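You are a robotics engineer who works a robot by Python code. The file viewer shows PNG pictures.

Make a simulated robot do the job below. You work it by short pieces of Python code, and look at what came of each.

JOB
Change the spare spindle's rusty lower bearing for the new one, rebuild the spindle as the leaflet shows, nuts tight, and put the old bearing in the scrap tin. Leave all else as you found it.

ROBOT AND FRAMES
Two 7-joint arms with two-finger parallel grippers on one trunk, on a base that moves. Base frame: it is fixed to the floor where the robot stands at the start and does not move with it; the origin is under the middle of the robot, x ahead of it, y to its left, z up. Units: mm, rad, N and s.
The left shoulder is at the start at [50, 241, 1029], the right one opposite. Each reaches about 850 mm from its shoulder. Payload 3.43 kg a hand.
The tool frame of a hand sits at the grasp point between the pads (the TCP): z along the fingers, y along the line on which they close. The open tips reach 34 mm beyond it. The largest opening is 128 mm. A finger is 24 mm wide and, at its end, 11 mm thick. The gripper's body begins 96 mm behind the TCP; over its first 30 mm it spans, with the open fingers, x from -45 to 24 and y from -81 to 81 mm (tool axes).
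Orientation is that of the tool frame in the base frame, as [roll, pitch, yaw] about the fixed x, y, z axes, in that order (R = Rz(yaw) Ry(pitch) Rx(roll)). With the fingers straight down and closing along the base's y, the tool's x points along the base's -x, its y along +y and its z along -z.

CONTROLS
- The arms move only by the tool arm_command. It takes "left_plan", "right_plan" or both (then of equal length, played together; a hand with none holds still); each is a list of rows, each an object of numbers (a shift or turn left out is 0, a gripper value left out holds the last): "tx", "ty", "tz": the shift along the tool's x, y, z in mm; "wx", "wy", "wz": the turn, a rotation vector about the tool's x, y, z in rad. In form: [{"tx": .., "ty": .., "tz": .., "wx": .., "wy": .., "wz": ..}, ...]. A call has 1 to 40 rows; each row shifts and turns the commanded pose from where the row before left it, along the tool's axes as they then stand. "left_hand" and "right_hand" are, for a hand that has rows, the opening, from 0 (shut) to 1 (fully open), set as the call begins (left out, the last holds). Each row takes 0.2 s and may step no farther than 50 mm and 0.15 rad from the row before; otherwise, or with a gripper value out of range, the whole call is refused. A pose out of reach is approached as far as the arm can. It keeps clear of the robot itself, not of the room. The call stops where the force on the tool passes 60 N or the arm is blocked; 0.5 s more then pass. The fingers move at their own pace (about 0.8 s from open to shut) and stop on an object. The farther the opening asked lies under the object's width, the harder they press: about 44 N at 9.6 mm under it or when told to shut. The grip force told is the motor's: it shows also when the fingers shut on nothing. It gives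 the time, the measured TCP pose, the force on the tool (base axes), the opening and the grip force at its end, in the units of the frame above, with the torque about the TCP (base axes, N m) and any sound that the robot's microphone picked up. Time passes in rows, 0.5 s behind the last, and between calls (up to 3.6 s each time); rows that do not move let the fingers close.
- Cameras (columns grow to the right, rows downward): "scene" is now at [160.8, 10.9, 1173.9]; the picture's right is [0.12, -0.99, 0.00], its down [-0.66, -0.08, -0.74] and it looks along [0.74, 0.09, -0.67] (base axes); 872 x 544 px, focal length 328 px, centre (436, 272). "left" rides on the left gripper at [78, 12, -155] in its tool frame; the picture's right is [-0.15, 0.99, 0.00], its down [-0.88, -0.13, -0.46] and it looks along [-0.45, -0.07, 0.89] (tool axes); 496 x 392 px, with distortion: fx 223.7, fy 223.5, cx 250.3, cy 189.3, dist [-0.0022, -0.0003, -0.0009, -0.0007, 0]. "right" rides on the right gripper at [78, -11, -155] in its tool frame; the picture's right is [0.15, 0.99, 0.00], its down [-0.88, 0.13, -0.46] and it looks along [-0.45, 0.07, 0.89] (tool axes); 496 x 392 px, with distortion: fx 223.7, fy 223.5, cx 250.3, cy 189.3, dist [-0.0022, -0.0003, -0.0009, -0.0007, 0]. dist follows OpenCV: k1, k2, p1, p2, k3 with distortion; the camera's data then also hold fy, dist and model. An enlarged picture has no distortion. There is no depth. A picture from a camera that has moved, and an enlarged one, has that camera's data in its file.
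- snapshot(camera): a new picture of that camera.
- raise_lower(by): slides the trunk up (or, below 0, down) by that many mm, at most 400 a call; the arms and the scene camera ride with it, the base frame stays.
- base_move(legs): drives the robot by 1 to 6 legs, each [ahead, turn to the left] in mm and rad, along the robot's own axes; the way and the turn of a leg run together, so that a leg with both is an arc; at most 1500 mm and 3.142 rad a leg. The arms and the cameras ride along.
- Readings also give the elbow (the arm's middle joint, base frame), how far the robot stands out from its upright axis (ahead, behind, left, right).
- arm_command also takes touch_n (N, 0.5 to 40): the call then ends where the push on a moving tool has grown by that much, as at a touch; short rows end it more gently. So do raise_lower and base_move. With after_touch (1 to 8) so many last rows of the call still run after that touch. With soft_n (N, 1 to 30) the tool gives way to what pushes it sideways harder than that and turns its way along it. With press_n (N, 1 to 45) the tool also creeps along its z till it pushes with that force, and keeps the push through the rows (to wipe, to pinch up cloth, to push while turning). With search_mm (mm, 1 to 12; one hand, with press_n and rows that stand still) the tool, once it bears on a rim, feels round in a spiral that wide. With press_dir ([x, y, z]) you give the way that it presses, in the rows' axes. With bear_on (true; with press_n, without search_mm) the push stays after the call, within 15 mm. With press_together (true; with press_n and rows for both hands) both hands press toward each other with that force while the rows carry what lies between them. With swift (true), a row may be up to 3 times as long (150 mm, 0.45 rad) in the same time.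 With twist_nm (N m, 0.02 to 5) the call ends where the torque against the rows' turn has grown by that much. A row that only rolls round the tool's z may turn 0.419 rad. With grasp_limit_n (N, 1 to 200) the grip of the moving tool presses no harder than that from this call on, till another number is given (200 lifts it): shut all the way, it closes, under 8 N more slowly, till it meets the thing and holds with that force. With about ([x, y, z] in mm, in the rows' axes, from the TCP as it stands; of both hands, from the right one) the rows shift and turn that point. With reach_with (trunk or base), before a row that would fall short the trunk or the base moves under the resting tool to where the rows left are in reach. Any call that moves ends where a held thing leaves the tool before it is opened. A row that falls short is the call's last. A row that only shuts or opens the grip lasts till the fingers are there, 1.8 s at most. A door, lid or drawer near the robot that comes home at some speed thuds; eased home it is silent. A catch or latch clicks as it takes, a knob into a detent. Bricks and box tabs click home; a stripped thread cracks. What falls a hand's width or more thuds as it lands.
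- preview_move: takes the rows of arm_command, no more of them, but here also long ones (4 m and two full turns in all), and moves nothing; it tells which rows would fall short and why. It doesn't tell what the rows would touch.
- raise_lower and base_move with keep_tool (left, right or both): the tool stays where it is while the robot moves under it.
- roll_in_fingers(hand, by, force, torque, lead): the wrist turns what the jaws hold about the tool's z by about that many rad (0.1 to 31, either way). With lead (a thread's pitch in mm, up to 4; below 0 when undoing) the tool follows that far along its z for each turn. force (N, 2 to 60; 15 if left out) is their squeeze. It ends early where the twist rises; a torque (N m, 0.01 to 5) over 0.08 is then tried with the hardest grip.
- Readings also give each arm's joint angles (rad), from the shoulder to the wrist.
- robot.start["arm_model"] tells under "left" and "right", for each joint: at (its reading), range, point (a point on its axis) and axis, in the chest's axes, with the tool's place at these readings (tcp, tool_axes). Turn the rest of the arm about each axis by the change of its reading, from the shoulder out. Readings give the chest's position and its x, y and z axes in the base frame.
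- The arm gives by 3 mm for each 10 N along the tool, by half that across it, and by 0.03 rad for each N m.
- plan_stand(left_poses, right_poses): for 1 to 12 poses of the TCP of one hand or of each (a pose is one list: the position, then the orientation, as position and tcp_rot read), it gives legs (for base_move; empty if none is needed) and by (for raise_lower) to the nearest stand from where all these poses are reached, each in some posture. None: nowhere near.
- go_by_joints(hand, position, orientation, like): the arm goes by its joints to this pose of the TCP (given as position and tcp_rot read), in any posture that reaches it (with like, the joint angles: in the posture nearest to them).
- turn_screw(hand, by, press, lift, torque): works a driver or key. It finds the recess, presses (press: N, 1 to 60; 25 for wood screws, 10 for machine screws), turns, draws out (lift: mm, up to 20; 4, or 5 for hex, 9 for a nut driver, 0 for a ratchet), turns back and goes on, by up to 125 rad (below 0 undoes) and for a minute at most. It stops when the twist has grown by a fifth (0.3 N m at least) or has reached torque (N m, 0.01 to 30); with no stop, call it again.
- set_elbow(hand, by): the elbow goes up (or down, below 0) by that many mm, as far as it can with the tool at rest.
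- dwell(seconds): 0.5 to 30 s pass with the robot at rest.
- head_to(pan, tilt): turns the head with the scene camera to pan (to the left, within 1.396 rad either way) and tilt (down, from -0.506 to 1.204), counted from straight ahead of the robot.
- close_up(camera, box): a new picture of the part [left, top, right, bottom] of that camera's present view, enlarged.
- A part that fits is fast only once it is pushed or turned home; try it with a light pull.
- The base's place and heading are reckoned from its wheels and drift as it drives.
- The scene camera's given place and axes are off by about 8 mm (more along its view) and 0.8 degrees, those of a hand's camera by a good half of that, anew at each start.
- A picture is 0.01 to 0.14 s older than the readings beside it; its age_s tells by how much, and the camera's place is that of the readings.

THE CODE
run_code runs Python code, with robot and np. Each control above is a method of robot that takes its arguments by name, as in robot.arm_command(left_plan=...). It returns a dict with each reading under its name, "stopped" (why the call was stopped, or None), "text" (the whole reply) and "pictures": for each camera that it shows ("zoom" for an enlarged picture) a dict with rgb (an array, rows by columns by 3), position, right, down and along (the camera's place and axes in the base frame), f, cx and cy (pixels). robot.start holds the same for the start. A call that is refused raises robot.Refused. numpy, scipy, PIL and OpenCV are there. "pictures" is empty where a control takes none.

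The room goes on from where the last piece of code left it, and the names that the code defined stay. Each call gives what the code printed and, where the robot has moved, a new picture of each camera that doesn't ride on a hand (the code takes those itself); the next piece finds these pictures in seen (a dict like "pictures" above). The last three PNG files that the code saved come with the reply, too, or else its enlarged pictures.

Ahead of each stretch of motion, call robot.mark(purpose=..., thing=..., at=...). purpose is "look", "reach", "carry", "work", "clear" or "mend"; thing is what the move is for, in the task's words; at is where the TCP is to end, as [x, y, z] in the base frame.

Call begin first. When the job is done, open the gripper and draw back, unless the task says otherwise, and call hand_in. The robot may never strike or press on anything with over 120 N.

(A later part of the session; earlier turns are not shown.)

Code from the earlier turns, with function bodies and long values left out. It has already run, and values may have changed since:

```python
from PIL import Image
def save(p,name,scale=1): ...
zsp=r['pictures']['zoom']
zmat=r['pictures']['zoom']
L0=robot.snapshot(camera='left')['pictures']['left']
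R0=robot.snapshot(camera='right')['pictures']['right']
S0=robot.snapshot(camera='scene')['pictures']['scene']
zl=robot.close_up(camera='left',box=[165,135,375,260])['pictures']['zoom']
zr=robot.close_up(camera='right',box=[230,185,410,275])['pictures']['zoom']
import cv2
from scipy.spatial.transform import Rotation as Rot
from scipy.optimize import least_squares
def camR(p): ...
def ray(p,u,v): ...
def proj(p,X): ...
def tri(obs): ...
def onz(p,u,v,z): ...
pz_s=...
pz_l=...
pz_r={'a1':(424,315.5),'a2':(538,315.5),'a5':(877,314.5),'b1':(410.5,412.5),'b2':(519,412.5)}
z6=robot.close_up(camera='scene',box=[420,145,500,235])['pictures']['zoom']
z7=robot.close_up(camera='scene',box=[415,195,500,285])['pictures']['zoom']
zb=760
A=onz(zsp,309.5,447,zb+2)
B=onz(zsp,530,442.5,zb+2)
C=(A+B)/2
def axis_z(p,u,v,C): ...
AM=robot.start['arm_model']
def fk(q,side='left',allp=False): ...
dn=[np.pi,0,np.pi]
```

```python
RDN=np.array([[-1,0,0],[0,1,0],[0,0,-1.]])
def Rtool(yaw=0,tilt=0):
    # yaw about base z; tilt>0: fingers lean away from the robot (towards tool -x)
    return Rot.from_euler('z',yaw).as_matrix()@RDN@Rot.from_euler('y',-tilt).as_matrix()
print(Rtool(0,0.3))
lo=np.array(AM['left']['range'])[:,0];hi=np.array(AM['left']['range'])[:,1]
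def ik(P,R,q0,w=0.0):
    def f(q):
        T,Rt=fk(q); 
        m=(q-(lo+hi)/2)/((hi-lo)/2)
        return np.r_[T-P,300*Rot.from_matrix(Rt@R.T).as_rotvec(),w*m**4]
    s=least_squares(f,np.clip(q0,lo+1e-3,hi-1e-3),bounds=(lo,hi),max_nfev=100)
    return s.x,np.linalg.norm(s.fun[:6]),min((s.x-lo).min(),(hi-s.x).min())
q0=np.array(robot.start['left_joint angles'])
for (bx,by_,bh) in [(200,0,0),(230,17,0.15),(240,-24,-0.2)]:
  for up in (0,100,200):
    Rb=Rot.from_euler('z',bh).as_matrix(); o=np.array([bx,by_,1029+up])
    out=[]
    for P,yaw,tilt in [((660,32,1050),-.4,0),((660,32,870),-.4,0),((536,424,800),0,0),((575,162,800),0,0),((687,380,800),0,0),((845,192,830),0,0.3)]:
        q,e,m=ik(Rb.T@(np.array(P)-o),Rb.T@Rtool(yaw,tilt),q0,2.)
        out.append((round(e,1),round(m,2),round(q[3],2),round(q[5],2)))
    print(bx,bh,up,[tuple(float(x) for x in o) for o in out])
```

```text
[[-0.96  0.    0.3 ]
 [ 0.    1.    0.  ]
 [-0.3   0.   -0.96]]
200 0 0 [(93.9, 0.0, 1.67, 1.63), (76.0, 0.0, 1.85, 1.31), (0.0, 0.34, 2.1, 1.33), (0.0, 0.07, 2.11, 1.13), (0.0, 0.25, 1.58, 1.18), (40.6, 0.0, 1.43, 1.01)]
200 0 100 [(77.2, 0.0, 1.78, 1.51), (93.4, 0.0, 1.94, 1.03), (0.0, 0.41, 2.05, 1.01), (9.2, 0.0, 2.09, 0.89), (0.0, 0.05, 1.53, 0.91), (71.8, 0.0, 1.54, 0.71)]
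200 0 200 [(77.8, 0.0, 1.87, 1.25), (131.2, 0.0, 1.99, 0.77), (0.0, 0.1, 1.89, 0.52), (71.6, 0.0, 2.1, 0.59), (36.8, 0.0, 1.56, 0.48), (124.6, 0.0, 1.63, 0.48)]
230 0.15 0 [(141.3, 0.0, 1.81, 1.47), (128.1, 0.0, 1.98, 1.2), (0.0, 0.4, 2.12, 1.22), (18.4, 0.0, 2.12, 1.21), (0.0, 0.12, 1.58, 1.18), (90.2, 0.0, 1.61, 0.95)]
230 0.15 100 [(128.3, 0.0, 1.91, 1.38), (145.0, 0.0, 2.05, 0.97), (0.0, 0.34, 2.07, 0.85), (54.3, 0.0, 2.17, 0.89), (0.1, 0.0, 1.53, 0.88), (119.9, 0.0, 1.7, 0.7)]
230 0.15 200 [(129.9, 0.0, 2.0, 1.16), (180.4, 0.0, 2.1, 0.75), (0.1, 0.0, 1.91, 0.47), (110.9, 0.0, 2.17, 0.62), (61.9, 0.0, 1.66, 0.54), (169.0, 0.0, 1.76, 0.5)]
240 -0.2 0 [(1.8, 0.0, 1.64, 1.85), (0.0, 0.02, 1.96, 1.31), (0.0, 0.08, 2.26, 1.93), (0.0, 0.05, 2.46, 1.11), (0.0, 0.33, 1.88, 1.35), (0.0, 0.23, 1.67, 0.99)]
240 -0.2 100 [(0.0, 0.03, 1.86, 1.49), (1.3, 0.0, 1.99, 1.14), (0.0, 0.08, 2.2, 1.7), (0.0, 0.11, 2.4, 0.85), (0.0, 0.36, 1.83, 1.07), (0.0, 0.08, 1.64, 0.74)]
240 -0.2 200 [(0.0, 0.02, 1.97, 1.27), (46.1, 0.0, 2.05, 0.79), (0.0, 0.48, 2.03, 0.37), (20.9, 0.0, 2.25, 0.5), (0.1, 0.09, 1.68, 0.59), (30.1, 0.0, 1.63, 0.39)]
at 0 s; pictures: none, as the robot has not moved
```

```python
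def Rof(rpy): return Rot.from_euler('xyz',rpy).as_matrix()
def rpy(R): return Rot.from_matrix(R).as_euler('xyz').tolist()
def relrows(P0,R0_,poses):
    rows=[];P=np.array(P0,float);R=R0_
    for Pn,Rn in poses:
        t=R.T@(np.array(Pn)-P); w=Rot.from_matrix(R.T@Rn).as_rotvec()
        rows.append(dict(tx=float(t[0]),ty=float(t[1]),tz=float(t[2]),wx=float(w[0]),wy=float(w[1]),wz=float(w[2])))
        P=np.array(Pn,float);R=Rn
    return rows
st=robot.start
for P in [(450,200,1050),(450,120,1050),(450,50,1050),(500,120,1050)]:
    P=np.array(P)
    r=robot.preview_move(left_plan=relrows(st['left_position'],Rof(st['left_tcp_rot']),[(P,Rtool()),(P-[0,0,190],Rtool())]))
    print(P,r['text'][:600]); print()
print(r.keys())
```

```text
[ 450  200 1050] every row is in reach

[ 450  120 1050] left hand would fall short: row 1, 2 (row 1: joint 2 at its end (1 is at the shoulder); short by 65.0 mm and 0.0 rad; another posture of the arm reaches the last pose; with reach_with the robot looks for a place from which the rows are in reach)

[ 450   50 1050] left hand would fall short: row 1, 2 (row 1: joint 2, 6 at its end (1 is at the shoulder); short by 130.0 mm and 0.0 rad; another posture of the arm reaches the last pose; with reach_with the robot looks for a place from which the rows are in reach)

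[ 500  120 1050] left hand would fall short: row 1, 2 (row 1: joint 2, 6 at its end (1 is at the shoulder); short by 98.0 mm and 0.0 rad; another posture of the arm reaches the last pose; with reach_with the robot looks for a place from which the rows are in reach)

dict_keys(['stopped', 'text', 'left hand would fall short', 'pictures'])
at 0 s; pictures: scene
```

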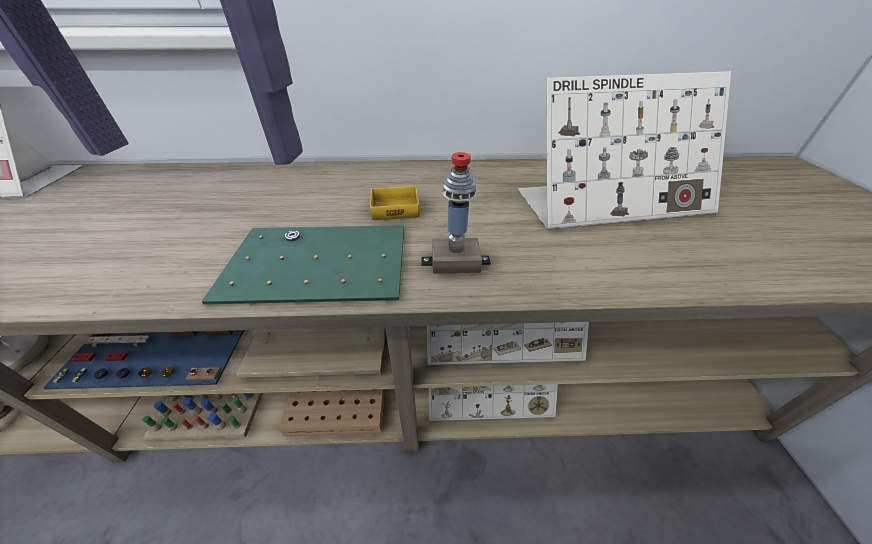

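```python
qB=np.array([2.71,0.6,-2.15,1.55,-0.7,1.785,-2.37]); print(fk(qB)[0],fk(q0)[0])
def ik2(P,R,q0,w=3.0):
    def f(q):
        T,Rt=fk(q); m=(q-(lo+hi)/2)/((hi-lo)/2); m[6]=0
        return np.r_[T-P,300*Rot.from_matrix(Rt@R.T).as_rotvec(),w*m**8]
    s=least_squares(f,np.clip(q0,lo+1e-3,hi-1e-3),bounds=(lo,hi),max_nfev=60)
    return s.x,np.linalg.norm(s.fun[:6]),min((s.x-lo)[:6].min(),(hi-s.x)[:6].min())
targ=[((660,32,1050),-.4,0),((660,32,870),-.4,0),((546,358,800),0,0),((575,162,800),0,0),((687,380,800),0,0),((845,192,830),0,0.3)]
for (bx,by_,bh) in [(200,0,0),(230,17,0.15),(220,-22,-0.2),(220,-40,-0.35)]:
  for up in (0,80,160):
   for nm,qq in (('A',q0),('B',qB)):
    if nm=='A' and bh>-0.1: continue
    Rb=Rot.from_euler('z',bh).as_matrix(); o=np.array([bx,by_,1029+up])
    out=[]
    for P,yaw,tilt in targ:
        q,e,m=ik2(Rb.T@(np.array(P)-o),Rb.T@Rtool(yaw,tilt),qq)
        out.append((round(e,0),round(m,2)))
        if len(out)==1: q1=q
    print(bx,bh,up,nm,[tuple(float(x) for x in o) for o in out],q1)
```

```text
[388.3  209.43  80.04] [387.83 209.4   80.01]
200 0 0 B [(0.0, 0.36), (0.0, 0.57), (0.0, 0.34), (0.0, 0.4), (0.0, 0.51), (0.0, 0.68)] [ 2.38  0.12 -2.    1.19 -0.73  1.65 -2.62]
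200 0 80 B [(0.0, 0.48), (0.0, 0.61), (0.0, 0.37), (0.0, 0.43), (0.0, 0.62), (0.0, 0.77)] [ 2.21  0.21 -1.9   1.4  -0.93  1.53 -2.48]
200 0 160 B [(0.0, 0.55), (0.0, 0.64), (0.0, 0.47), (0.0, 0.53), (0.0, 0.74), (0.0, 0.84)] [ 2.01  0.26 -1.84  1.52 -1.14  1.45 -2.36]
230 0.15 0 B [(0.0, 0.34), (0.0, 0.45), (0.0, 0.33), (0.0, 0.45), (0.0, 0.54), (0.0, 0.67)] [ 2.38 -0.07 -1.93  1.1  -0.68  1.65 -2.65]
230 0.15 80 B [(0.0, 0.41), (0.0, 0.46), (0.0, 0.36), (0.0, 0.48), (0.0, 0.62), (0.0, 0.66)] [ 2.21  0.01 -1.85  1.31 -0.88  1.52 -2.5 ]
230 0.15 160 B [(0.0, 0.44), (0.0, 0.45), (0.0, 0.47), (0.0, 0.58), (0.0, 0.72), (0.0, 0.62)] [ 2.01  0.04 -1.8   1.43 -1.11  1.44 -2.38]
220 -0.2 0 A [(8.0, 0.0), (0.0, 0.03), (0.0, 0.16), (0.0, 0.12), (0.0, 0.61), (0.0, 0.18)] [-0.95  2.57  1.56  1.59 -1.03  1.86 -2.24]
220 -0.2 0 B [(0.0, 0.35), (0.0, 0.55), (0.0, 0.18), (0.0, 0.12), (0.0, 0.42), (0.0, 0.64)] [ 2.47  0.49 -1.99  1.56 -0.8   1.66 -2.41]
220 -0.2 80 A [(0.0, 0.02), (0.0, 0.0), (0.0, 0.21), (0.0, 0.16), (0.0, 0.6), (0.0, 0.1)] [-0.94  2.55  1.33  1.75 -1.04  1.61 -2.24]
220 -0.2 80 B [(0.0, 0.46), (0.0, 0.59), (0.0, 0.21), (0.0, 0.16), (0.0, 0.64), (0.0, 0.75)] [ 2.29  0.57 -1.92  1.75 -0.98  1.55 -2.28]
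220 -0.2 160 A [(0.0, 0.03), (30.0, 0.0), (0.0, 0.32), (0.0, 0.02), (0.0, 0.23), (12.0, 0.0)] [-1.01  2.54  1.19  1.86 -1.14  1.41 -2.21]
220 -0.2 160 B [(0.0, 0.53), (0.0, 0.64), (0.0, 0.32), (0.0, 0.28), (0.0, 0.83), (0.0, 0.9)] [ 2.06  0.63 -1.86  1.86 -1.19  1.47 -2.18]
220 -0.35 0 A [(0.0, 0.17), (0.0, 0.24), (0.0, 0.06), (1.0, 0.0), (0.0, 0.58), (0.0, 0.4)] [-0.59  2.4   1.13  1.73 -0.86  1.74 -2.3 ]
220 -0.35 0 B [(0.0, 0.28), (0.0, 0.45), (0.0, 0.16), (1.0, 0.0), (0.0, 0.58), (0.0, 0.61)] [ 2.56  0.74 -2.03  1.73 -0.85  1.73 -2.31]
220 -0.35 80 A [(0.0, 0.24), (0.0, 0.18), (0.0, 0.19), (0.0, 0.04), (0.0, 0.69), (0.0, 0.32)] [-0.69  2.33  1.07  1.92 -0.97  1.56 -2.24]
220 -0.35 80 B [(0.0, 0.39), (0.0, 0.42), (0.0, 0.2), (0.0, 0.04), (0.0, 0.69), (0.0, 0.75)] [ 2.37  0.84 -1.97  1.92 -1.02  1.61 -2.2 ]
220 -0.35 160 A [(0.0, 0.24), (0.0, 0.08), (0.0, 0.31), (0.0, 0.16), (0.0, 0.78), (0.0, 0.11)] [-0.77  2.32  0.93  2.04 -1.1   1.35 -2.19]
220 -0.35 160 B [(0.0, 0.47), (0.0, 0.46), (0.0, 0.31), (0.0, 0.16), (0.0, 0.78), (0.0, 0.88)] [ 2.12  0.9  -1.9   2.04 -1.22  1.53 -2.12]
at 0 s; pictures: none, as the robot has not moved
```

```python
robot.mark(purpose='reach',thing='spare spindle',at=[588,209,1208])
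r=robot.base_move(legs=[[200,0]]); print(r['text'])
r=robot.raise_lower(by=100); print(r['text']); st=r
```

```text
time: 1.9
left_position: [593.8, 210.5, 1109.0]
left_tcp_rot: [-3.141, -0.001, -3.141]
left_force: [-0.6, 0.0, 0.4]
left_ft_torque: [0.01, -0.01, 0.01]
left_width: 127.9
left_finger_force: 0.0
left_joint angles: [-0.428, 2.545, 0.988, 1.552, -0.7, 1.785, -2.372]
left_elbow: [376.8, 402.0, 1270.5]
right_position: [503.8, -67.0, 1204.5]
right_tcp_rot: [3.141, -0.001, -3.141]
right_force: [-0.8, -0.2, 0.3]
right_ft_torque: [-0.04, 0.01, 0.03]
right_width: 127.9
right_finger_force: 0.0
right_joint angles: [2.667, 0.284, -1.676, 1.295, -0.56, 2.011, -1.946]
right_elbow: [395.1, -307.6, 1296.5]
trunk travel left (down, up): [-200.0, 201.0]
robot x, y, heading: [207.4, -2.4, 0.002]
stands out: [436.0, 280.0, 476.0, 374.0]
chest position: [207.1, -0.0, 1030.2]
chest axes: [[1.0, 0.0008, -0.0002], [-0.0008, 1.0, 0.0], [0.0002, 0.0, 1.0]]
head pan, tilt: [0.12, 0.731]
time: 3.7
left_position: [594.5, 209.8, 1208.4]
left_tcp_rot: [-3.141, -0.001, -3.139]
left_force: [-0.3, 0.2, 0.4]
left_ft_torque: [-0.01, 0.02, -0.03]
left_width: 127.9
left_finger_force: 0.0
left_joint angles: [-0.429, 2.541, 0.99, 1.553, -0.7, 1.784, -2.37]
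left_elbow: [376.4, 401.5, 1366.8]
right_position: [504.9, -67.0, 1302.7]
right_tcp_rot: [3.141, -0.001, -3.141]
right_force: [0.7, 0.3, -0.3]
right_ft_torque: [0.02, 0.0, -0.04]
right_width: 127.9
right_finger_force: 0.0
right_joint angles: [2.665, 0.286, -1.677, 1.3, -0.56, 2.005, -1.944]
right_elbow: [396.2, -309.6, 1395.0]
trunk travel left (down, up): [-300.0, 101.0]
robot x, y, heading: [205.7, 4.6, 0.001]
stands out: [436.0, 280.0, 477.0, 374.0]
chest position: [207.2, -0.8, 1129.5]
chest axes: [[1.0, 0.0009, -0.0002], [-0.0009, 1.0, 0.0], [0.0002, 0.0, 1.0]]
head pan, tilt: [0.12, 0.731]
at 4 s; pictures: scene
```

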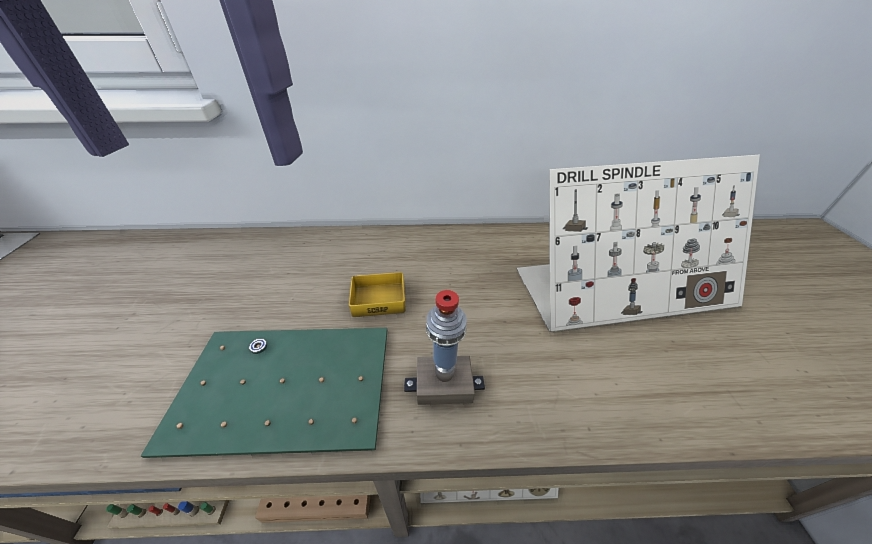

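```python
def cu(cam,box,name=None,scale=None):
    p=robot.close_up(camera=cam,box=[int(round(b)) for b in box])['pictures']['zoom']
    if name: save(p,name,scale or (1.5 if cam=='scene' else 2))
    return p
L1=robot.snapshot(camera='left')['pictures']['left']; R1=robot.snapshot(camera='right')['pictures']['right']; S1=robot.snapshot(camera='scene')['pictures']['scene']
save(L1,'L1.png',2); save(R1,'R1.png',2)
s1sp=cu('scene',[385,280,505,410],'s1sp.png')
```

```text
at 4 s; pictures: L1.png, R1.png, s1sp.png
```

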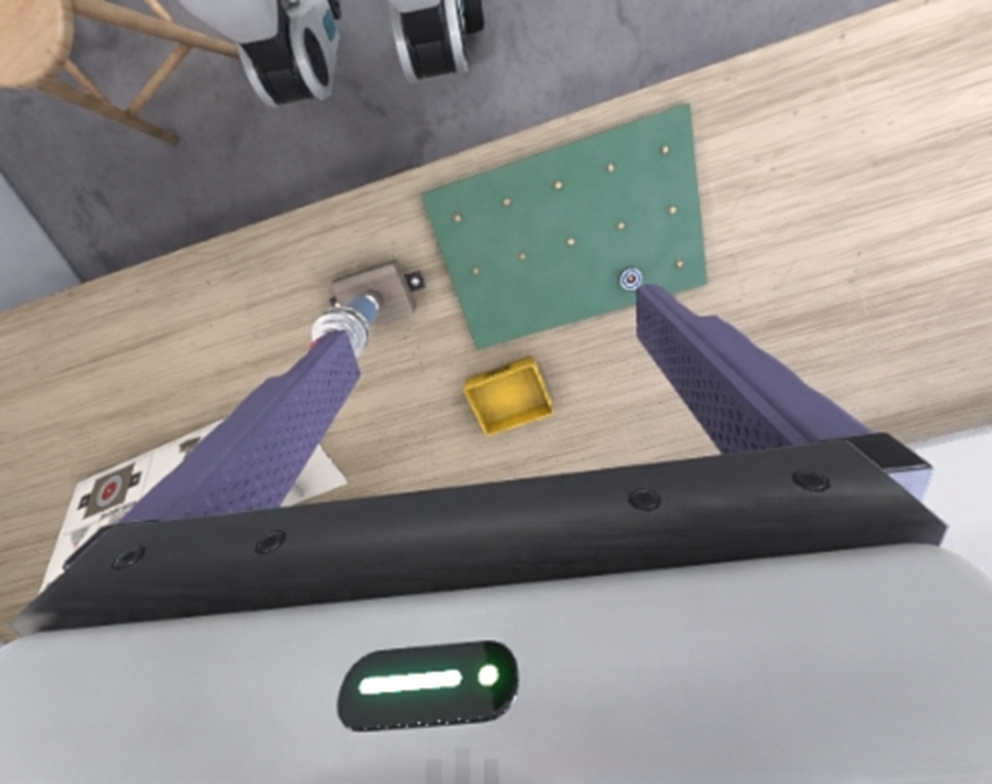

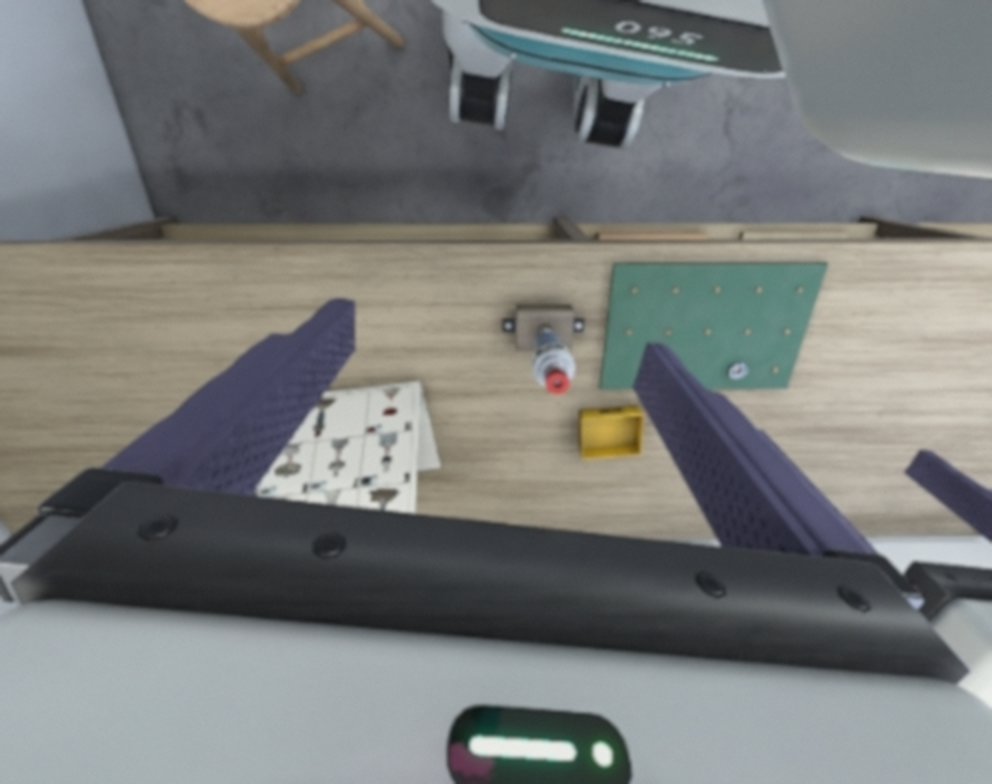

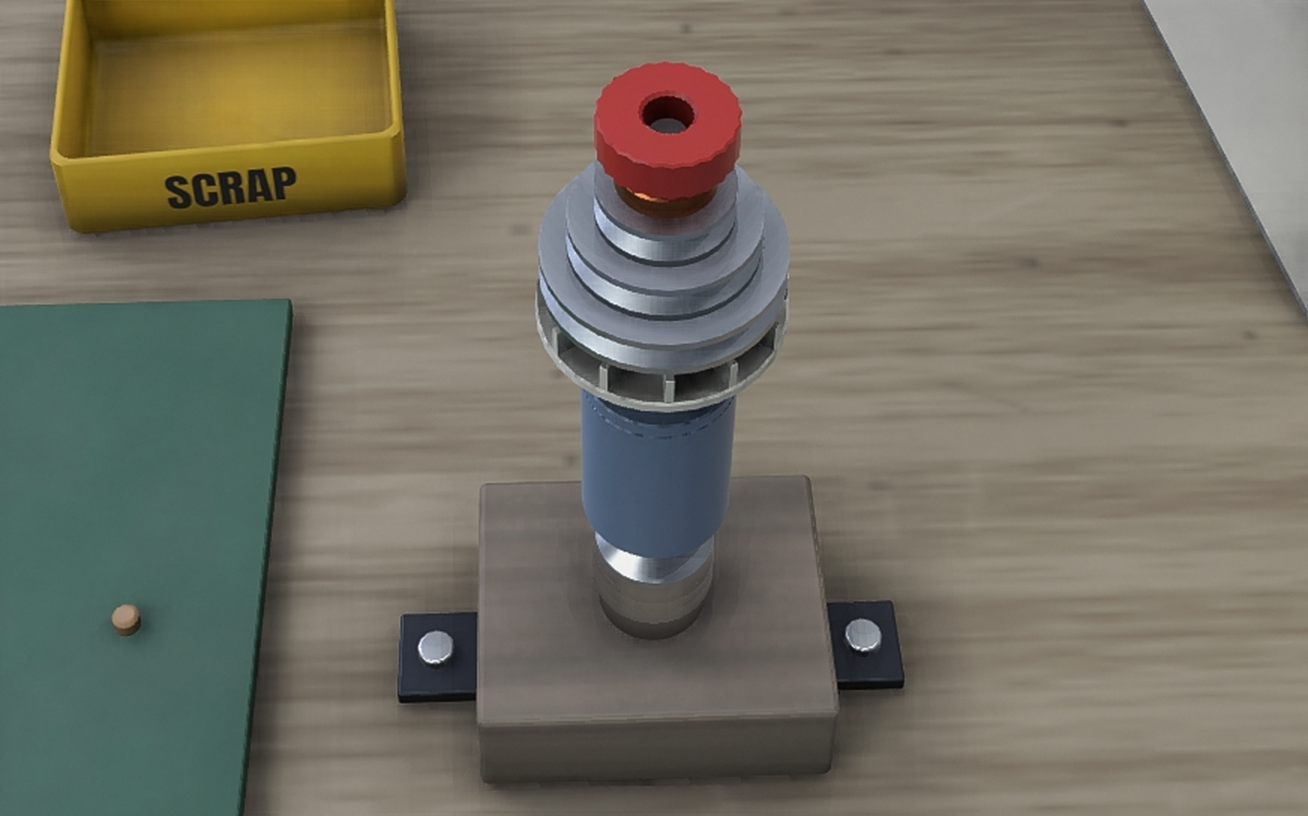

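```python
def zoomat(cam,base,X,half,name=None,scale=None):
    u,v=proj(base,np.array(X,float)); H,W=base['rgb'].shape[:2]
    hw=half*W/H
    l=np.clip(u-hw,0,W-2*hw); t=np.clip(v-half,0,H-2*half)
    return cu(cam,[l,t,l+2*hw,t+2*half],name,scale)
def pegtop(p,X,rad_mm=16):
    u,v=proj(p,np.array(X,float)); dist=np.linalg.norm(np.array(X)-p['position']); r=rad_mm*p['f']/dist*1.3
    im=cv2.GaussianBlur(p['rgb'].astype(np.float32),(0,0),0.8)
    H,W=im.shape[:2]; yy,xx=np.mgrid[:H,:W]; m=(xx-u)**2+(yy-v)**2<r*r
    red=im[...,0]; tan=m&(im[...,0]>im[...,1]+8)
    if tan.sum()<8: return None
    top=np.percentile(red[tan],85); 
    k=tan&(red>top*0.87)
    n,lab,stt,cen=cv2.connectedComponentsWithStats(k.astype(np.uint8))
    i=1+np.argmax(stt[1:,4]); return cen[i]+0.5,stt[i]
PEG0={k:onz(zmat,*pz_s[k],768) for k in pz_s}
OBS=[]  # (cam, pic, name, u, v)
tiles=[]
for cam,base,half in (('scene',S1,45),('left',L1,32),('right',R1,32)):
    row=[]
    for k,X in PEG0.items():
        if k=='c4': continue
        p=zoomat(cam,base,X,half); d=pegtop(p,X)
        if d is None: print(cam,k,'none'); continue
        (u,v),s=d; OBS.append((cam,p,k,u,v))
        im=cv2.resize(cv2.getRectSubPix(p['rgb'],(50,50),(u-.5,v-.5)),(100,100)); cv2.circle(im,(50,50),2,(255,0,0),-1); row.append(im)
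    tiles.append(np.hstack(row+[np.zeros((100,100,3),np.uint8)]*(11-len(row))))
Image.fromarray(np.vstack(tiles)).save('t.png')
for k in PEG0:
    o=[(p,u,v) for c,p,n,u,v in OBS if n==k]
    if len(o)>1: print(k,*tri(o))
r1sp=zoomat('right',R1,(660,32,880),33,'r1sp.png'); l1sp=zoomat('left',L1,(660,32,850),33,'l1sp.png')
```

```text
right a5 none
a1 [583.56 160.59 767.35] [9.82 3.67 8.97]
a2 [572.97 225.   769.27] [10.24  3.7   9.06]
a3 [562.33 289.12 770.86] [10.33  3.64  8.86]
a4 [552.07 353.36 771.6 ] [10.49  3.71  8.67]
a5 [537.46 417.28 772.14] [6.71 6.71]
b1 [654.   171.25 766.42] [9.37 3.86 9.  ]
b2 [643.4  236.   767.93] [9.76 3.84 9.14]
b3 [632.66 300.32 769.07] [10.09  3.81  9.16]
b4 [622.18 364.56 770.05] [10.24  3.8   8.87]
b5 [611.69 428.73 770.8 ] [10.3   3.75  8.68]
c5 [682.08 440.4  768.97] [10.06  3.91  8.81]
at 4 s; pictures: t.png, r1sp.png, l1sp.png
```

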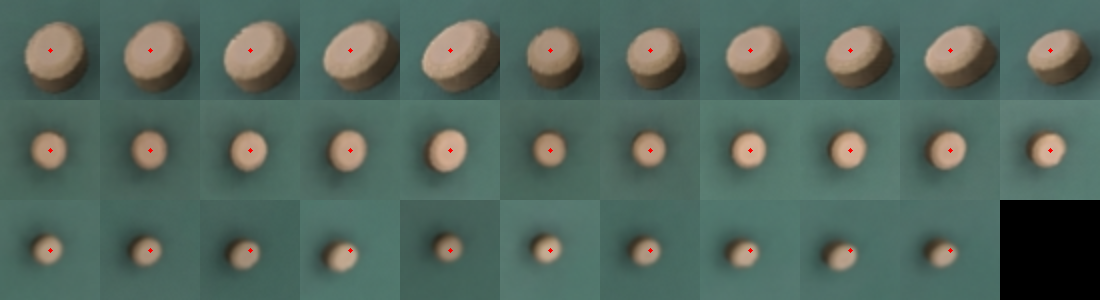

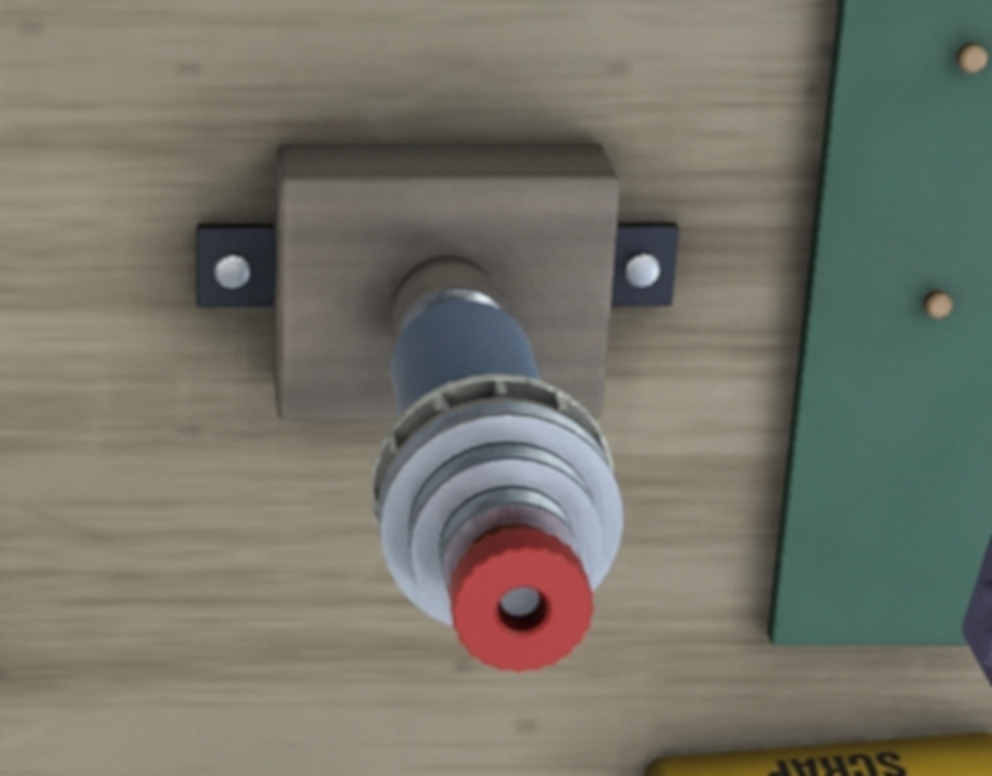

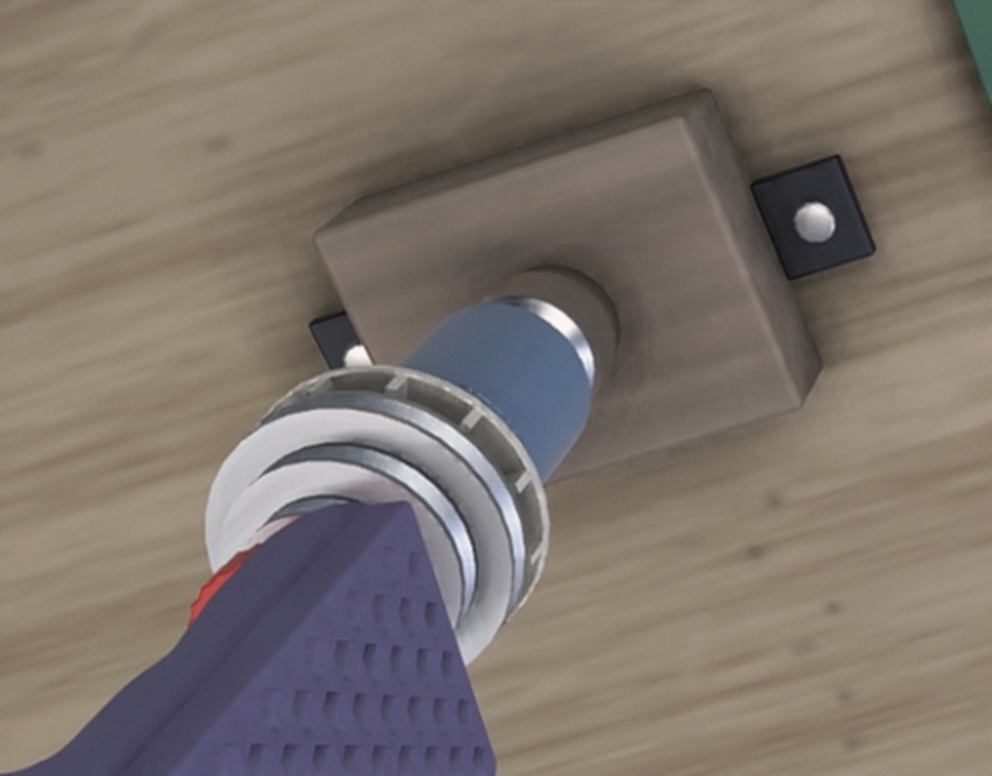

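```python
OBS+= [('scene',s1sp,'boltL',435.5/1.5,647/1.5),('scene',s1sp,'boltR',863/1.5,634.5/1.5),('scene',s1sp,'nut',667.5/1.5,112.5/1.5),
       ('right',r1sp,'boltL',642.5/2,270.5/2),('right',r1sp,'boltR',232/2,272/2),('right',r1sp,'nut',522/2,607/2),('left',l1sp,'boltL',814.5/2,222.5/2)]
CAL={'scene':np.zeros(6),'left':np.zeros(6),'right':np.zeros(6)}
def corr(p,c):
    R=camR(p); q=dict(p); q['position']=np.array(p['position'])+R@c[:3]; R2=R@Rot.from_rotvec(c[3:]).as_matrix()
    q['right'],q['down'],q['along']=R2.T; return q
def BA(OBS,fixed=[],verbose=True):
    pegs=sorted({o[2] for o in OBS if o[2] in PEG0}); others=sorted({o[2] for o in OBS if o[2] not in PEG0})
    cams=['scene','left','right']
    x0=np.r_[np.zeros(18),768,np.concatenate([PEG0[k][:2] for k in pegs]),np.concatenate([tri([(p,u,v) for c,p,n,u,v in OBS if n==k])[0] for k in others])]
    def unpack(x):
        C={c:np.r_[x[6*i:6*i+3],x[6*i+3:6*i+6]/500] for i,c in enumerate(cams)}
        P={k:np.r_[x[19+2*i:21+2*i],x[18]] for i,k in enumerate(pegs)}
        b=19+2*len(pegs); P.update({k:x[b+3*i:b+3*i+3] for i,k in enumerate(others)}); return C,P
    def f(x):
        C,P=unpack(x); res=[]
        for c,p,n,u,v in OBS:
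            q=corr(p,C[c]); d=np.linalg.norm(P[n]-q['position'])
            res+=list((proj(q,P[n])-[u,v])*d/q['f']/(0.5 if c=='right' else 0.3))
        for c,sp,sr in (('scene',6,0.009),('left',3,0.005),('right',3,0.005)): res+=list(C[c][:3]/sp)+list(C[c][3:]/sr)
        res+=[(P['boltL'][2]-P['boltR'][2])/0.1]+list(((P['boltL']+P['boltR'])/2-P['nut'])[:2]/0.4)
        for n,ax,val,s in fixed: res.append((P[n][ax]-val)/s)
        return np.array(res)
    s=least_squares(f,x0); C,P=unpack(s.x)
    cov=np.linalg.inv(s.jac.T@s.jac); sd=np.sqrt(np.diag(cov))
    if verbose:
        print('rms',np.sqrt(np.mean(s.fun**2)),'max',abs(s.fun).max())
        for c in cams: print(c,C[c][:3],np.degrees(C[c][3:]))
        for k in P: print(k,P[k])
        print('sd z',sd[18],'sd last',sd[-3:])
    return C,P
CAL,PT=BA(OBS)
chest=np.array(st['chest position'])
qs=np.array(st['left_joint angles'])
for yaw in (0,np.pi):
    qg,e,m=ik2(np.array([665,32,1072])-chest,Rtool(yaw),np.array([2.2,.2,-1.9,1.4,-.9,1.5,-2.8+yaw])); print(yaw,qg,e,m)
    print(np.array([fk(qs+(qg-qs)*t)[0]+chest for t in np.linspace(0,1,9)]))
```

```text
rms 0.47369302307686223 max 1.6613647247587267
scene [ 3.58 -5.31  9.97] [ 0.4   0.01 -0.09]
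left [ 0.66  1.39 -2.73] [-0.04 -0.14 -0.04]
right [ 0.32 -3.67  0.8 ] [0.24 0.13 0.02]
a1 [582.84 157.04 779.93]
a2 [572.94 220.55 779.93]
a3 [562.95 284.12 779.93]
a4 [553.1  347.73 779.93]
a5 [543.29 411.19 779.93]
b1 [651.36 167.42 779.93]
b2 [641.54 231.11 779.93]
b3 [631.43 294.57 779.93]
b4 [621.58 358.13 779.93]
b5 [611.61 421.69 779.93]
c5 [680.05 432.18 779.93]
boltL [655.32  85.08 774.79]
boltR [672.56 -26.6  774.8 ]
nut [663.87  29.26 975.2 ]
sd z 8.465512505152011 sd last [3.92 2.45 6.03]
0 [ 2.22  0.21 -1.9   1.4  -0.92  1.53 -2.07] 0.002645214115754369 0.47869989345098385
[[ 595.    208.8  1209.47]
 [ 588.71  343.74 1233.94]
 [ 574.28  431.62 1198.94]
 [ 591.62  442.75 1133.9 ]
 [ 636.72  375.36 1086.45]
 [ 672.71  257.04 1075.91]
 [ 674.54  133.71 1081.42]
 [ 658.91   50.41 1076.4 ]
 [ 665.     32.   1072.  ]]
3.141592653589793 [ 2.22  0.21 -1.9   1.41 -0.92  1.53  1.07] 0.0026438998504824296 0.478730128095453
[[ 595.    208.8  1209.47]
 [ 588.7   343.71 1233.94]
 [ 574.27  431.56 1198.96]
 [ 591.61  442.7  1133.96]
 [ 636.7   375.33 1086.53]
 [ 672.7   257.02 1075.99]
 [ 674.53  133.7  1081.49]
 [ 658.91   50.4  1076.43]
 [ 665.     32.   1072.  ]]
at 4 s; pictures: none, as the robot has not moved
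```

```python
robot.mark(purpose='reach',thing='red top nut',at=[664,29,1085])
try:
    r=robot.go_by_joints(hand='left',position=[664,29,1085],orientation=rpy(Rtool(np.pi)),like=[2.22,0.21,-1.9,1.41,-0.92,1.53,1.07]); st=r
    print(r['text'])
    L2=robot.snapshot(camera='left')['pictures']['left']; save(L2,'L2.png',2)
except robot.Refused as e: print('refused',e)
```

```text
refused it found no way there; nothing moved
at 4 s; pictures: scene
```

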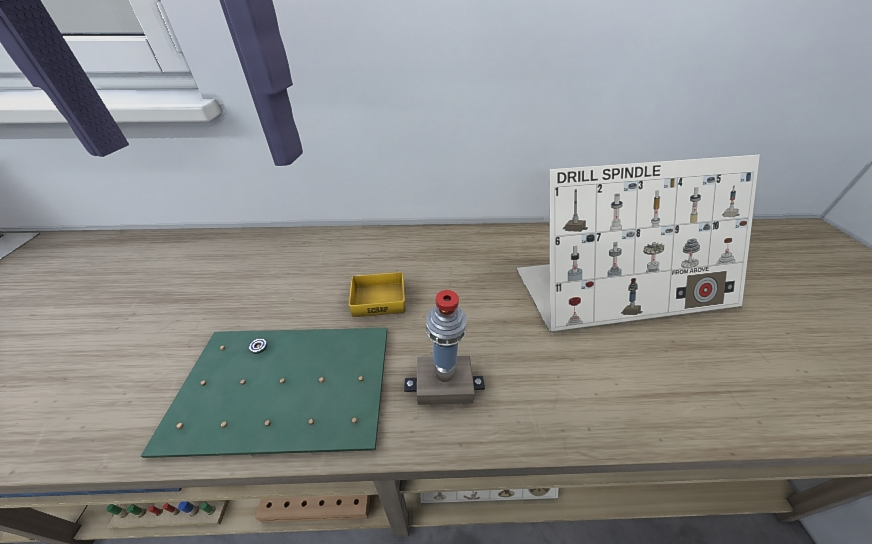

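```python
P0=fk(qs)[0]+chest
def dev(qg):
    pts=np.array([fk(qs+(qg-qs)*t)[0]+chest for t in np.linspace(0,1,21)]); a,b=pts[0],pts[-1]
    t=np.clip((pts-a)@(b-a)/((b-a)@(b-a)),0,1); return np.linalg.norm(pts-(a+t[:,None]*(b-a)),axis=1).max(), min(a[2],b[2])-pts[:,2].min()
for P in [(664,29,1085),(650,120,1120),(650,180,1130),(650,230,1130),(650,280,1130),(700,200,1130),(620,200,1130)]:
    qg,e,m=ik2(np.array(P)-chest,Rtool(np.pi),np.array([2.2,.4,-1.9,1.4,-.9,1.5,1.07])); print(P,qg,round(m,2),dev(qg))
```

```text
(664, 29, 1085) [ 2.25  0.2  -1.91  1.38 -0.89  1.54  1.05] 0.46 (np.float64(245.70195883062277), np.float64(1.909287168855144))
(650, 120, 1120) [ 2.37  0.44 -1.97  1.52 -0.86  1.61  0.95] 0.4 (np.float64(241.12553863373776), np.float64(18.031441257021697))
(650, 180, 1130) [ 2.42  0.57 -2.02  1.56 -0.89  1.66  0.85] 0.35 (np.float64(247.86776137367465), np.float64(31.321420056174475))
(650, 230, 1130) [ 2.45  0.69 -2.06  1.58 -0.93  1.7   0.76] 0.31 (np.float64(249.9534905580245), np.float64(39.33445469446838))
(650, 280, 1130) [ 2.48  0.79 -2.11  1.57 -0.97  1.74  0.66] 0.27 (np.float64(222.29435350849735), np.float64(47.878480123048575))
(700, 200, 1130) [ 2.36  0.51 -2.06  1.34 -0.91  1.68  0.69] 0.32 (np.float64(269.7183972842102), np.float64(57.403936151994))
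(620, 200, 1130) [ 2.47  0.68 -2.02  1.69 -0.89  1.67  0.89] 0.33 (np.float64(242.22495852934034), np.float64(23.5936677581185))
at 4 s; pictures: none, as the robot has not moved
```

```python
def ik_el(P,R,q0,q3):
    def f(q):
        T,Rt=fk(q); return np.r_[T-P,300*Rot.from_matrix(Rt@R.T).as_rotvec(),30*(q[0]-q3)]
    s=least_squares(f,np.clip(q0,lo+1e-3,hi-1e-3),bounds=(lo,hi),max_nfev=40)
    return s.x,np.linalg.norm(s.fun[:6]),min((s.x-lo)[:6].min(),(hi-s.x)[:6].min())
res=[]
for P in [(x,y,z) for x in (560,610,660) for y in (30,150,260,330,400) for z in (1085,1150)]:
    for q1 in (1.4,1.8,2.2):
        qg,e,m=ik_el(np.array(P)-chest,Rtool(np.pi),np.array([q1,.5,-1.7,1.5,-1.1,1.6,1.0]),q1)
        if e<1 and m>0.05:
            d,s_=dev(qg)
            if d<195 and s_<45: res.append((P,qg,round(m,2),round(d),round(s_)))
for x in res: print(x)
```

```text
((560, 330, 1085), array([ 2.2 ,  1.21, -1.65,  1.98, -1.15,  1.94,  0.84]), np.float64(0.06), 168, 13)
((610, 330, 1085), array([ 2.2 ,  1.09, -1.74,  1.8 , -1.2 ,  1.89,  0.74]), np.float64(0.12), 191, 22)
((660, 400, 1085), array([ 2.2 ,  1.07, -1.83,  1.5 , -1.29,  1.88,  0.44]), np.float64(0.12), 194, 41)
at 4 s; pictures: none, as the robot has not moved
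```

```python
for P,q1 in [((650,150,1110),2.2),((630,260,1100),2.25),((610,330,1090),2.3),((580,330,1090),2.3),((560,360,1090),2.3)]:
    qg,e,m=ik_el(np.array(P)-chest,Rtool(np.pi),np.array([q1,.5,-1.7,1.5,-1.1,1.6,1.0]),q1); print(P,qg,e,m,dev(qg))
    robot.mark(purpose='reach',thing='red top nut',at=[664,29,1085])
    try:
        r=robot.go_by_joints(hand='left',position=list(P),orientation=rpy(Rtool(np.pi)),like=qg.tolist()); st=r
        print(r['text'])
        L2=robot.snapshot(camera='left')['pictures']['left']; save(L2,'L2.png',2); break
    except robot.Refused as e: print('refused',e)
```

```text
(650, 150, 1110) [ 2.2   0.57 -1.75  1.58 -1.04  1.74  1.01] 1.962989589173922e-12 0.2713713912868465 (np.float64(251.84189286304962), np.float64(25.04231834102552))
refused it found no way there; nothing moved
(630, 260, 1100) [ 2.25  0.88 -1.8   1.73 -1.1   1.8   0.85] 5.161143193481123e-13 0.20876467411002686 (np.float64(232.33637689192733), np.float64(25.939170890614378))
time: 9.6
left_position: [630.8, 262.5, 1100.4]
left_tcp_rot: [3.139, 0.002, 0.002]
left_force: [-0.6, 0.1, 0.4]
left_ft_torque: [-0.01, -0.02, 0.01]
left_width: 127.9
left_finger_force: 0.0
left_joint angles: [2.203, 0.881, -1.74, 1.723, -1.122, 1.826, 0.866]
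left_elbow: [431.0, 465.9, 1251.8]
right_position: [504.4, -66.9, 1304.1]
right_tcp_rot: [3.141, -0.001, -3.141]
right_force: [-0.4, -0.2, -0.1]
right_ft_torque: [-0.01, 0.01, 0.0]
right_width: 127.9
right_finger_force: 0.1
right_joint angles: [2.669, 0.286, -1.681, 1.297, -0.559, 2.007, -1.948]
right_elbow: [394.2, -309.6, 1398.2]
trunk travel left (down, up): [-300.0, 101.0]
robot x, y, heading: [205.6, 4.7, 0.001]
stands out: [525.0, 280.0, 534.0, 374.0]
chest position: [207.0, -0.7, 1129.8]
chest axes: [[1.0, 0.0009, 0.0], [-0.0009, 1.0, -0.0002], [0.0, 0.0002, 1.0]]
head pan, tilt: [0.12, 0.731]
at 10 s; pictures: scene, L2.png
```

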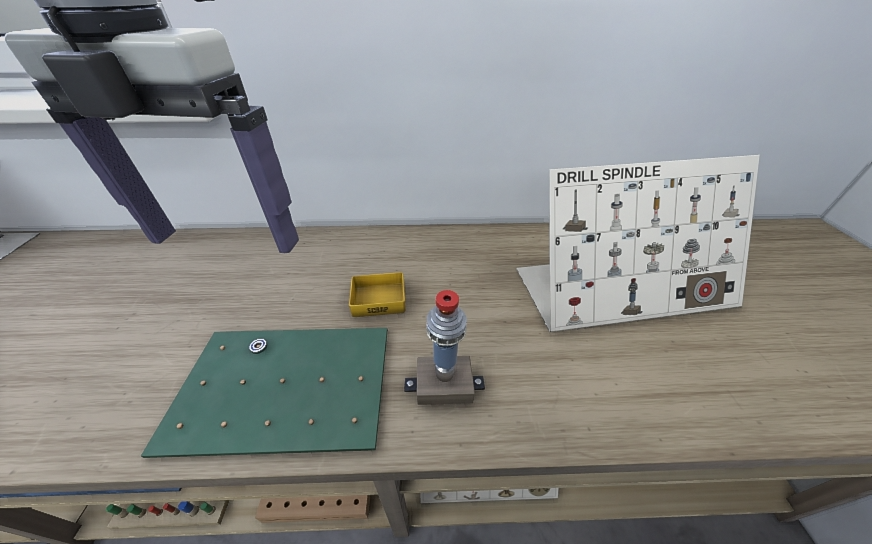

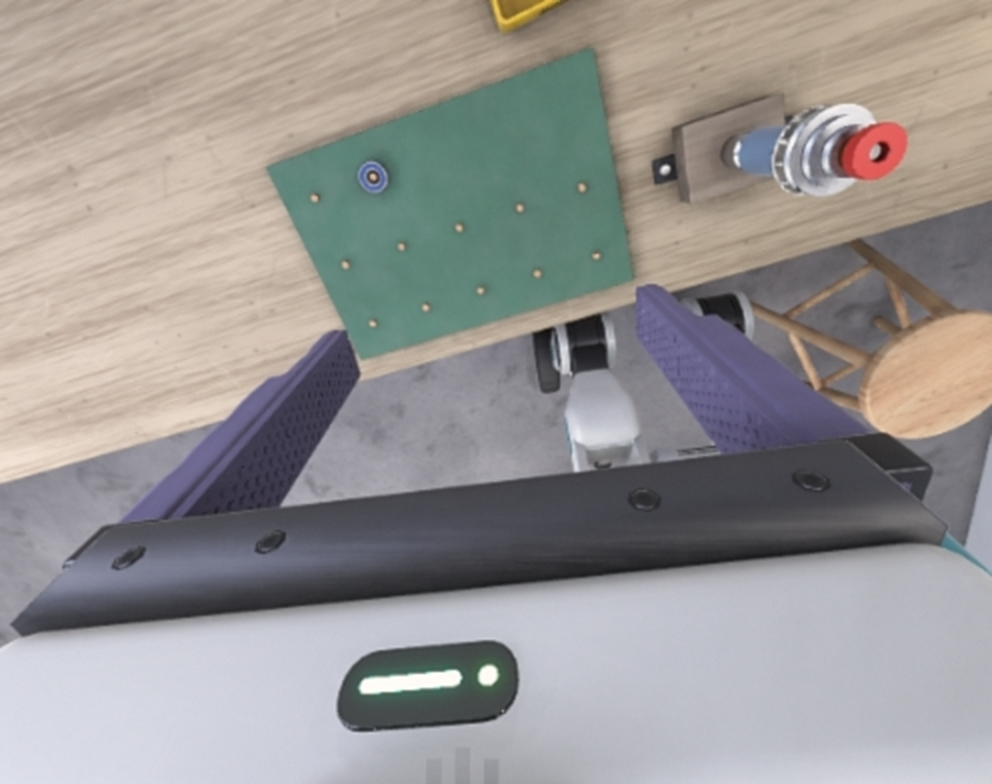

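```python
def addpegs(cam,base,half=32,keys=None):
    row=[];H,W=base['rgb'].shape[:2]
    for k in (keys or PEG0):
        X=PT.get(k,np.r_[690,369,780.]); u,v=proj(corr(base,CAL[cam]),X)
        if not(8<u<W-8 and 8<v<H-8): continue
        p=zoomat(cam,base,X,half); d=pegtop(corr(p,CAL[cam]),X,6 if k=='c4' else 9)
        if d is None: print(cam,k,'none'); continue
        (u,v),s=d; OBS.append((cam,p,k,u,v))
        im=cv2.resize(cv2.getRectSubPix(p['rgb'],(60,60),(u-.5,v-.5)),(100,100)); cv2.circle(im,(50,50),2,(255,0,0),-1); row.append(im)
    if row: Image.fromarray(np.hstack(row)).save('t.png')
addpegs('left',L2)
l2sp=zoomat('left',L2,(664,29,940),40,'l2sp.png'); l2b=zoomat('left',L2,PT['boltL'],32,'l2b.png')
```

```text
left b5 none
left c4 none
left c5 none
at 10 s; pictures: t.png, l2sp.png, l2b.png
```

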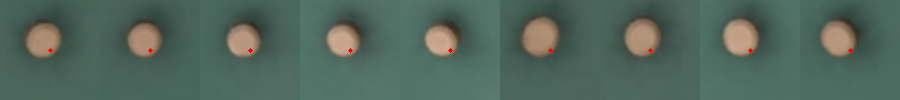

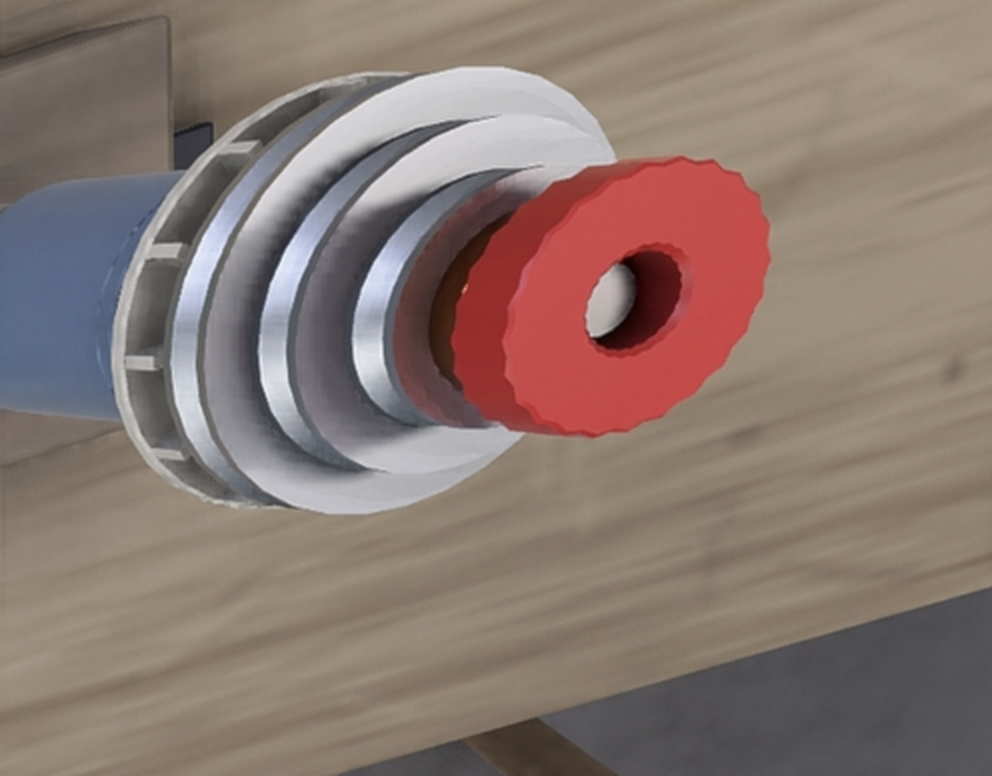

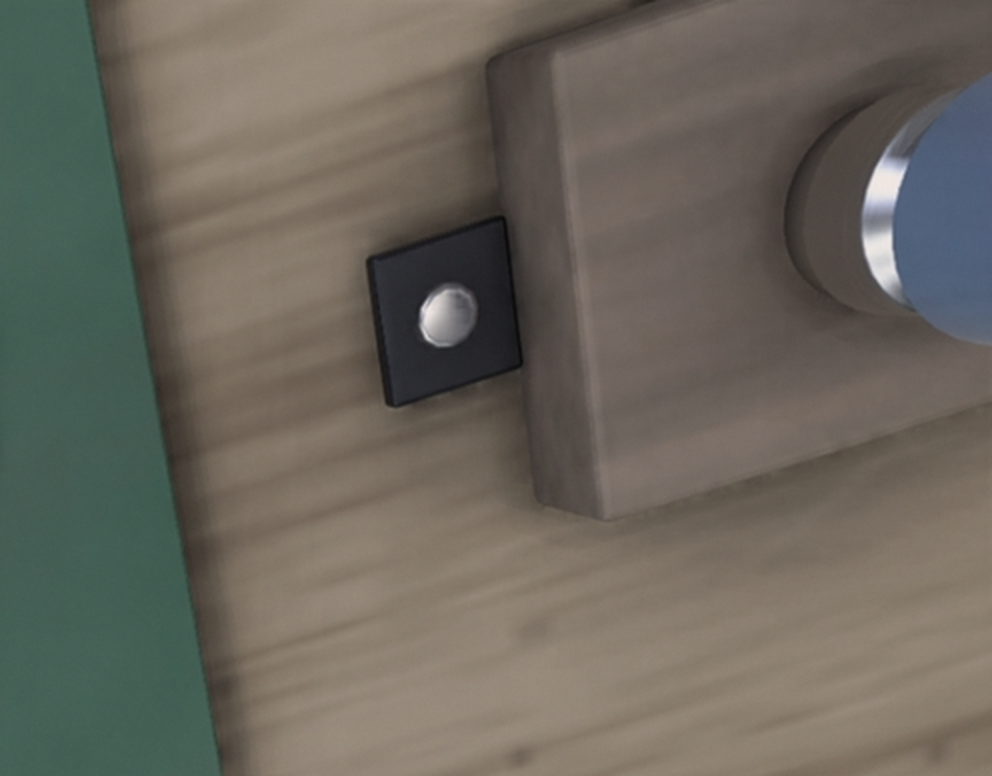

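```python
OBS=[o for o in OBS if not(o[0]=='left' and abs(o[1]['position'][0]-L2['position'][0])<1)]
def addpegs(cam,base,half=32,keys=None,rad=20):
    row=[];H,W=base['rgb'].shape[:2]
    for k in (keys or [k for k in PEG0 if k!='c4']):
        X=PT[k]; u,v=proj(corr(base,CAL[cam]),X)
        if not(8<u<W-8 and 8<v<H-8): continue
        p=zoomat(cam,base,X,half); d=pegtop(corr(p,CAL[cam]),X,rad)
        if d is None: print(cam,k,'none'); continue
        (u,v),s=d; OBS.append((cam,p,k,u,v))
        im=cv2.resize(cv2.getRectSubPix(p['rgb'],(60,60),(u-.5,v-.5)),(100,100)); cv2.circle(im,(50,50),2,(255,0,0),-1); row.append(im)
    if row: Image.fromarray(np.hstack(row)).save('t.png')
addpegs('left',L2)
OBS+=[('left',l2sp,'nut',637.5/2,297/2),('left',l2b,'boltL',449/2,315/2)]
CAL,PT=BA(OBS)
l2c=zoomat('left',L2,(690,369,775),32,'l2c.png')
```

```text
rms 0.514873474854422 max 2.147768576055252
scene [ 2.29 -6.29 12.89] [ 0.45  0.05 -0.06]
left [ 4.05  5.89 -0.13] [ 0.08 -0.09  0.03]
right [ 0.53 -0.98  1.55] [0.17 0.11 0.05]
a1 [587.93 159.9  774.27]
a2 [578.02 224.03 774.27]
a3 [567.98 288.21 774.27]
a4 [558.08 352.39 774.27]
a5 [548.23 416.47 774.27]
b1 [657.11 170.43 774.27]
b2 [647.18 234.68 774.27]
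b3 [637.15 298.75 774.27]
b4 [627.2  362.88 774.27]
b5 [617.25 427.07 774.27]
c5 [686.35 437.64 774.27]
boltL [660.95  87.18 769.24]
boltR [678.4  -25.54 769.24]
nut [669.94  30.84 970.96]
sd z 3.4036185684920883 sd last [0.79 0.94 2.72]
at 10 s; pictures: t.png, l2c.png
```

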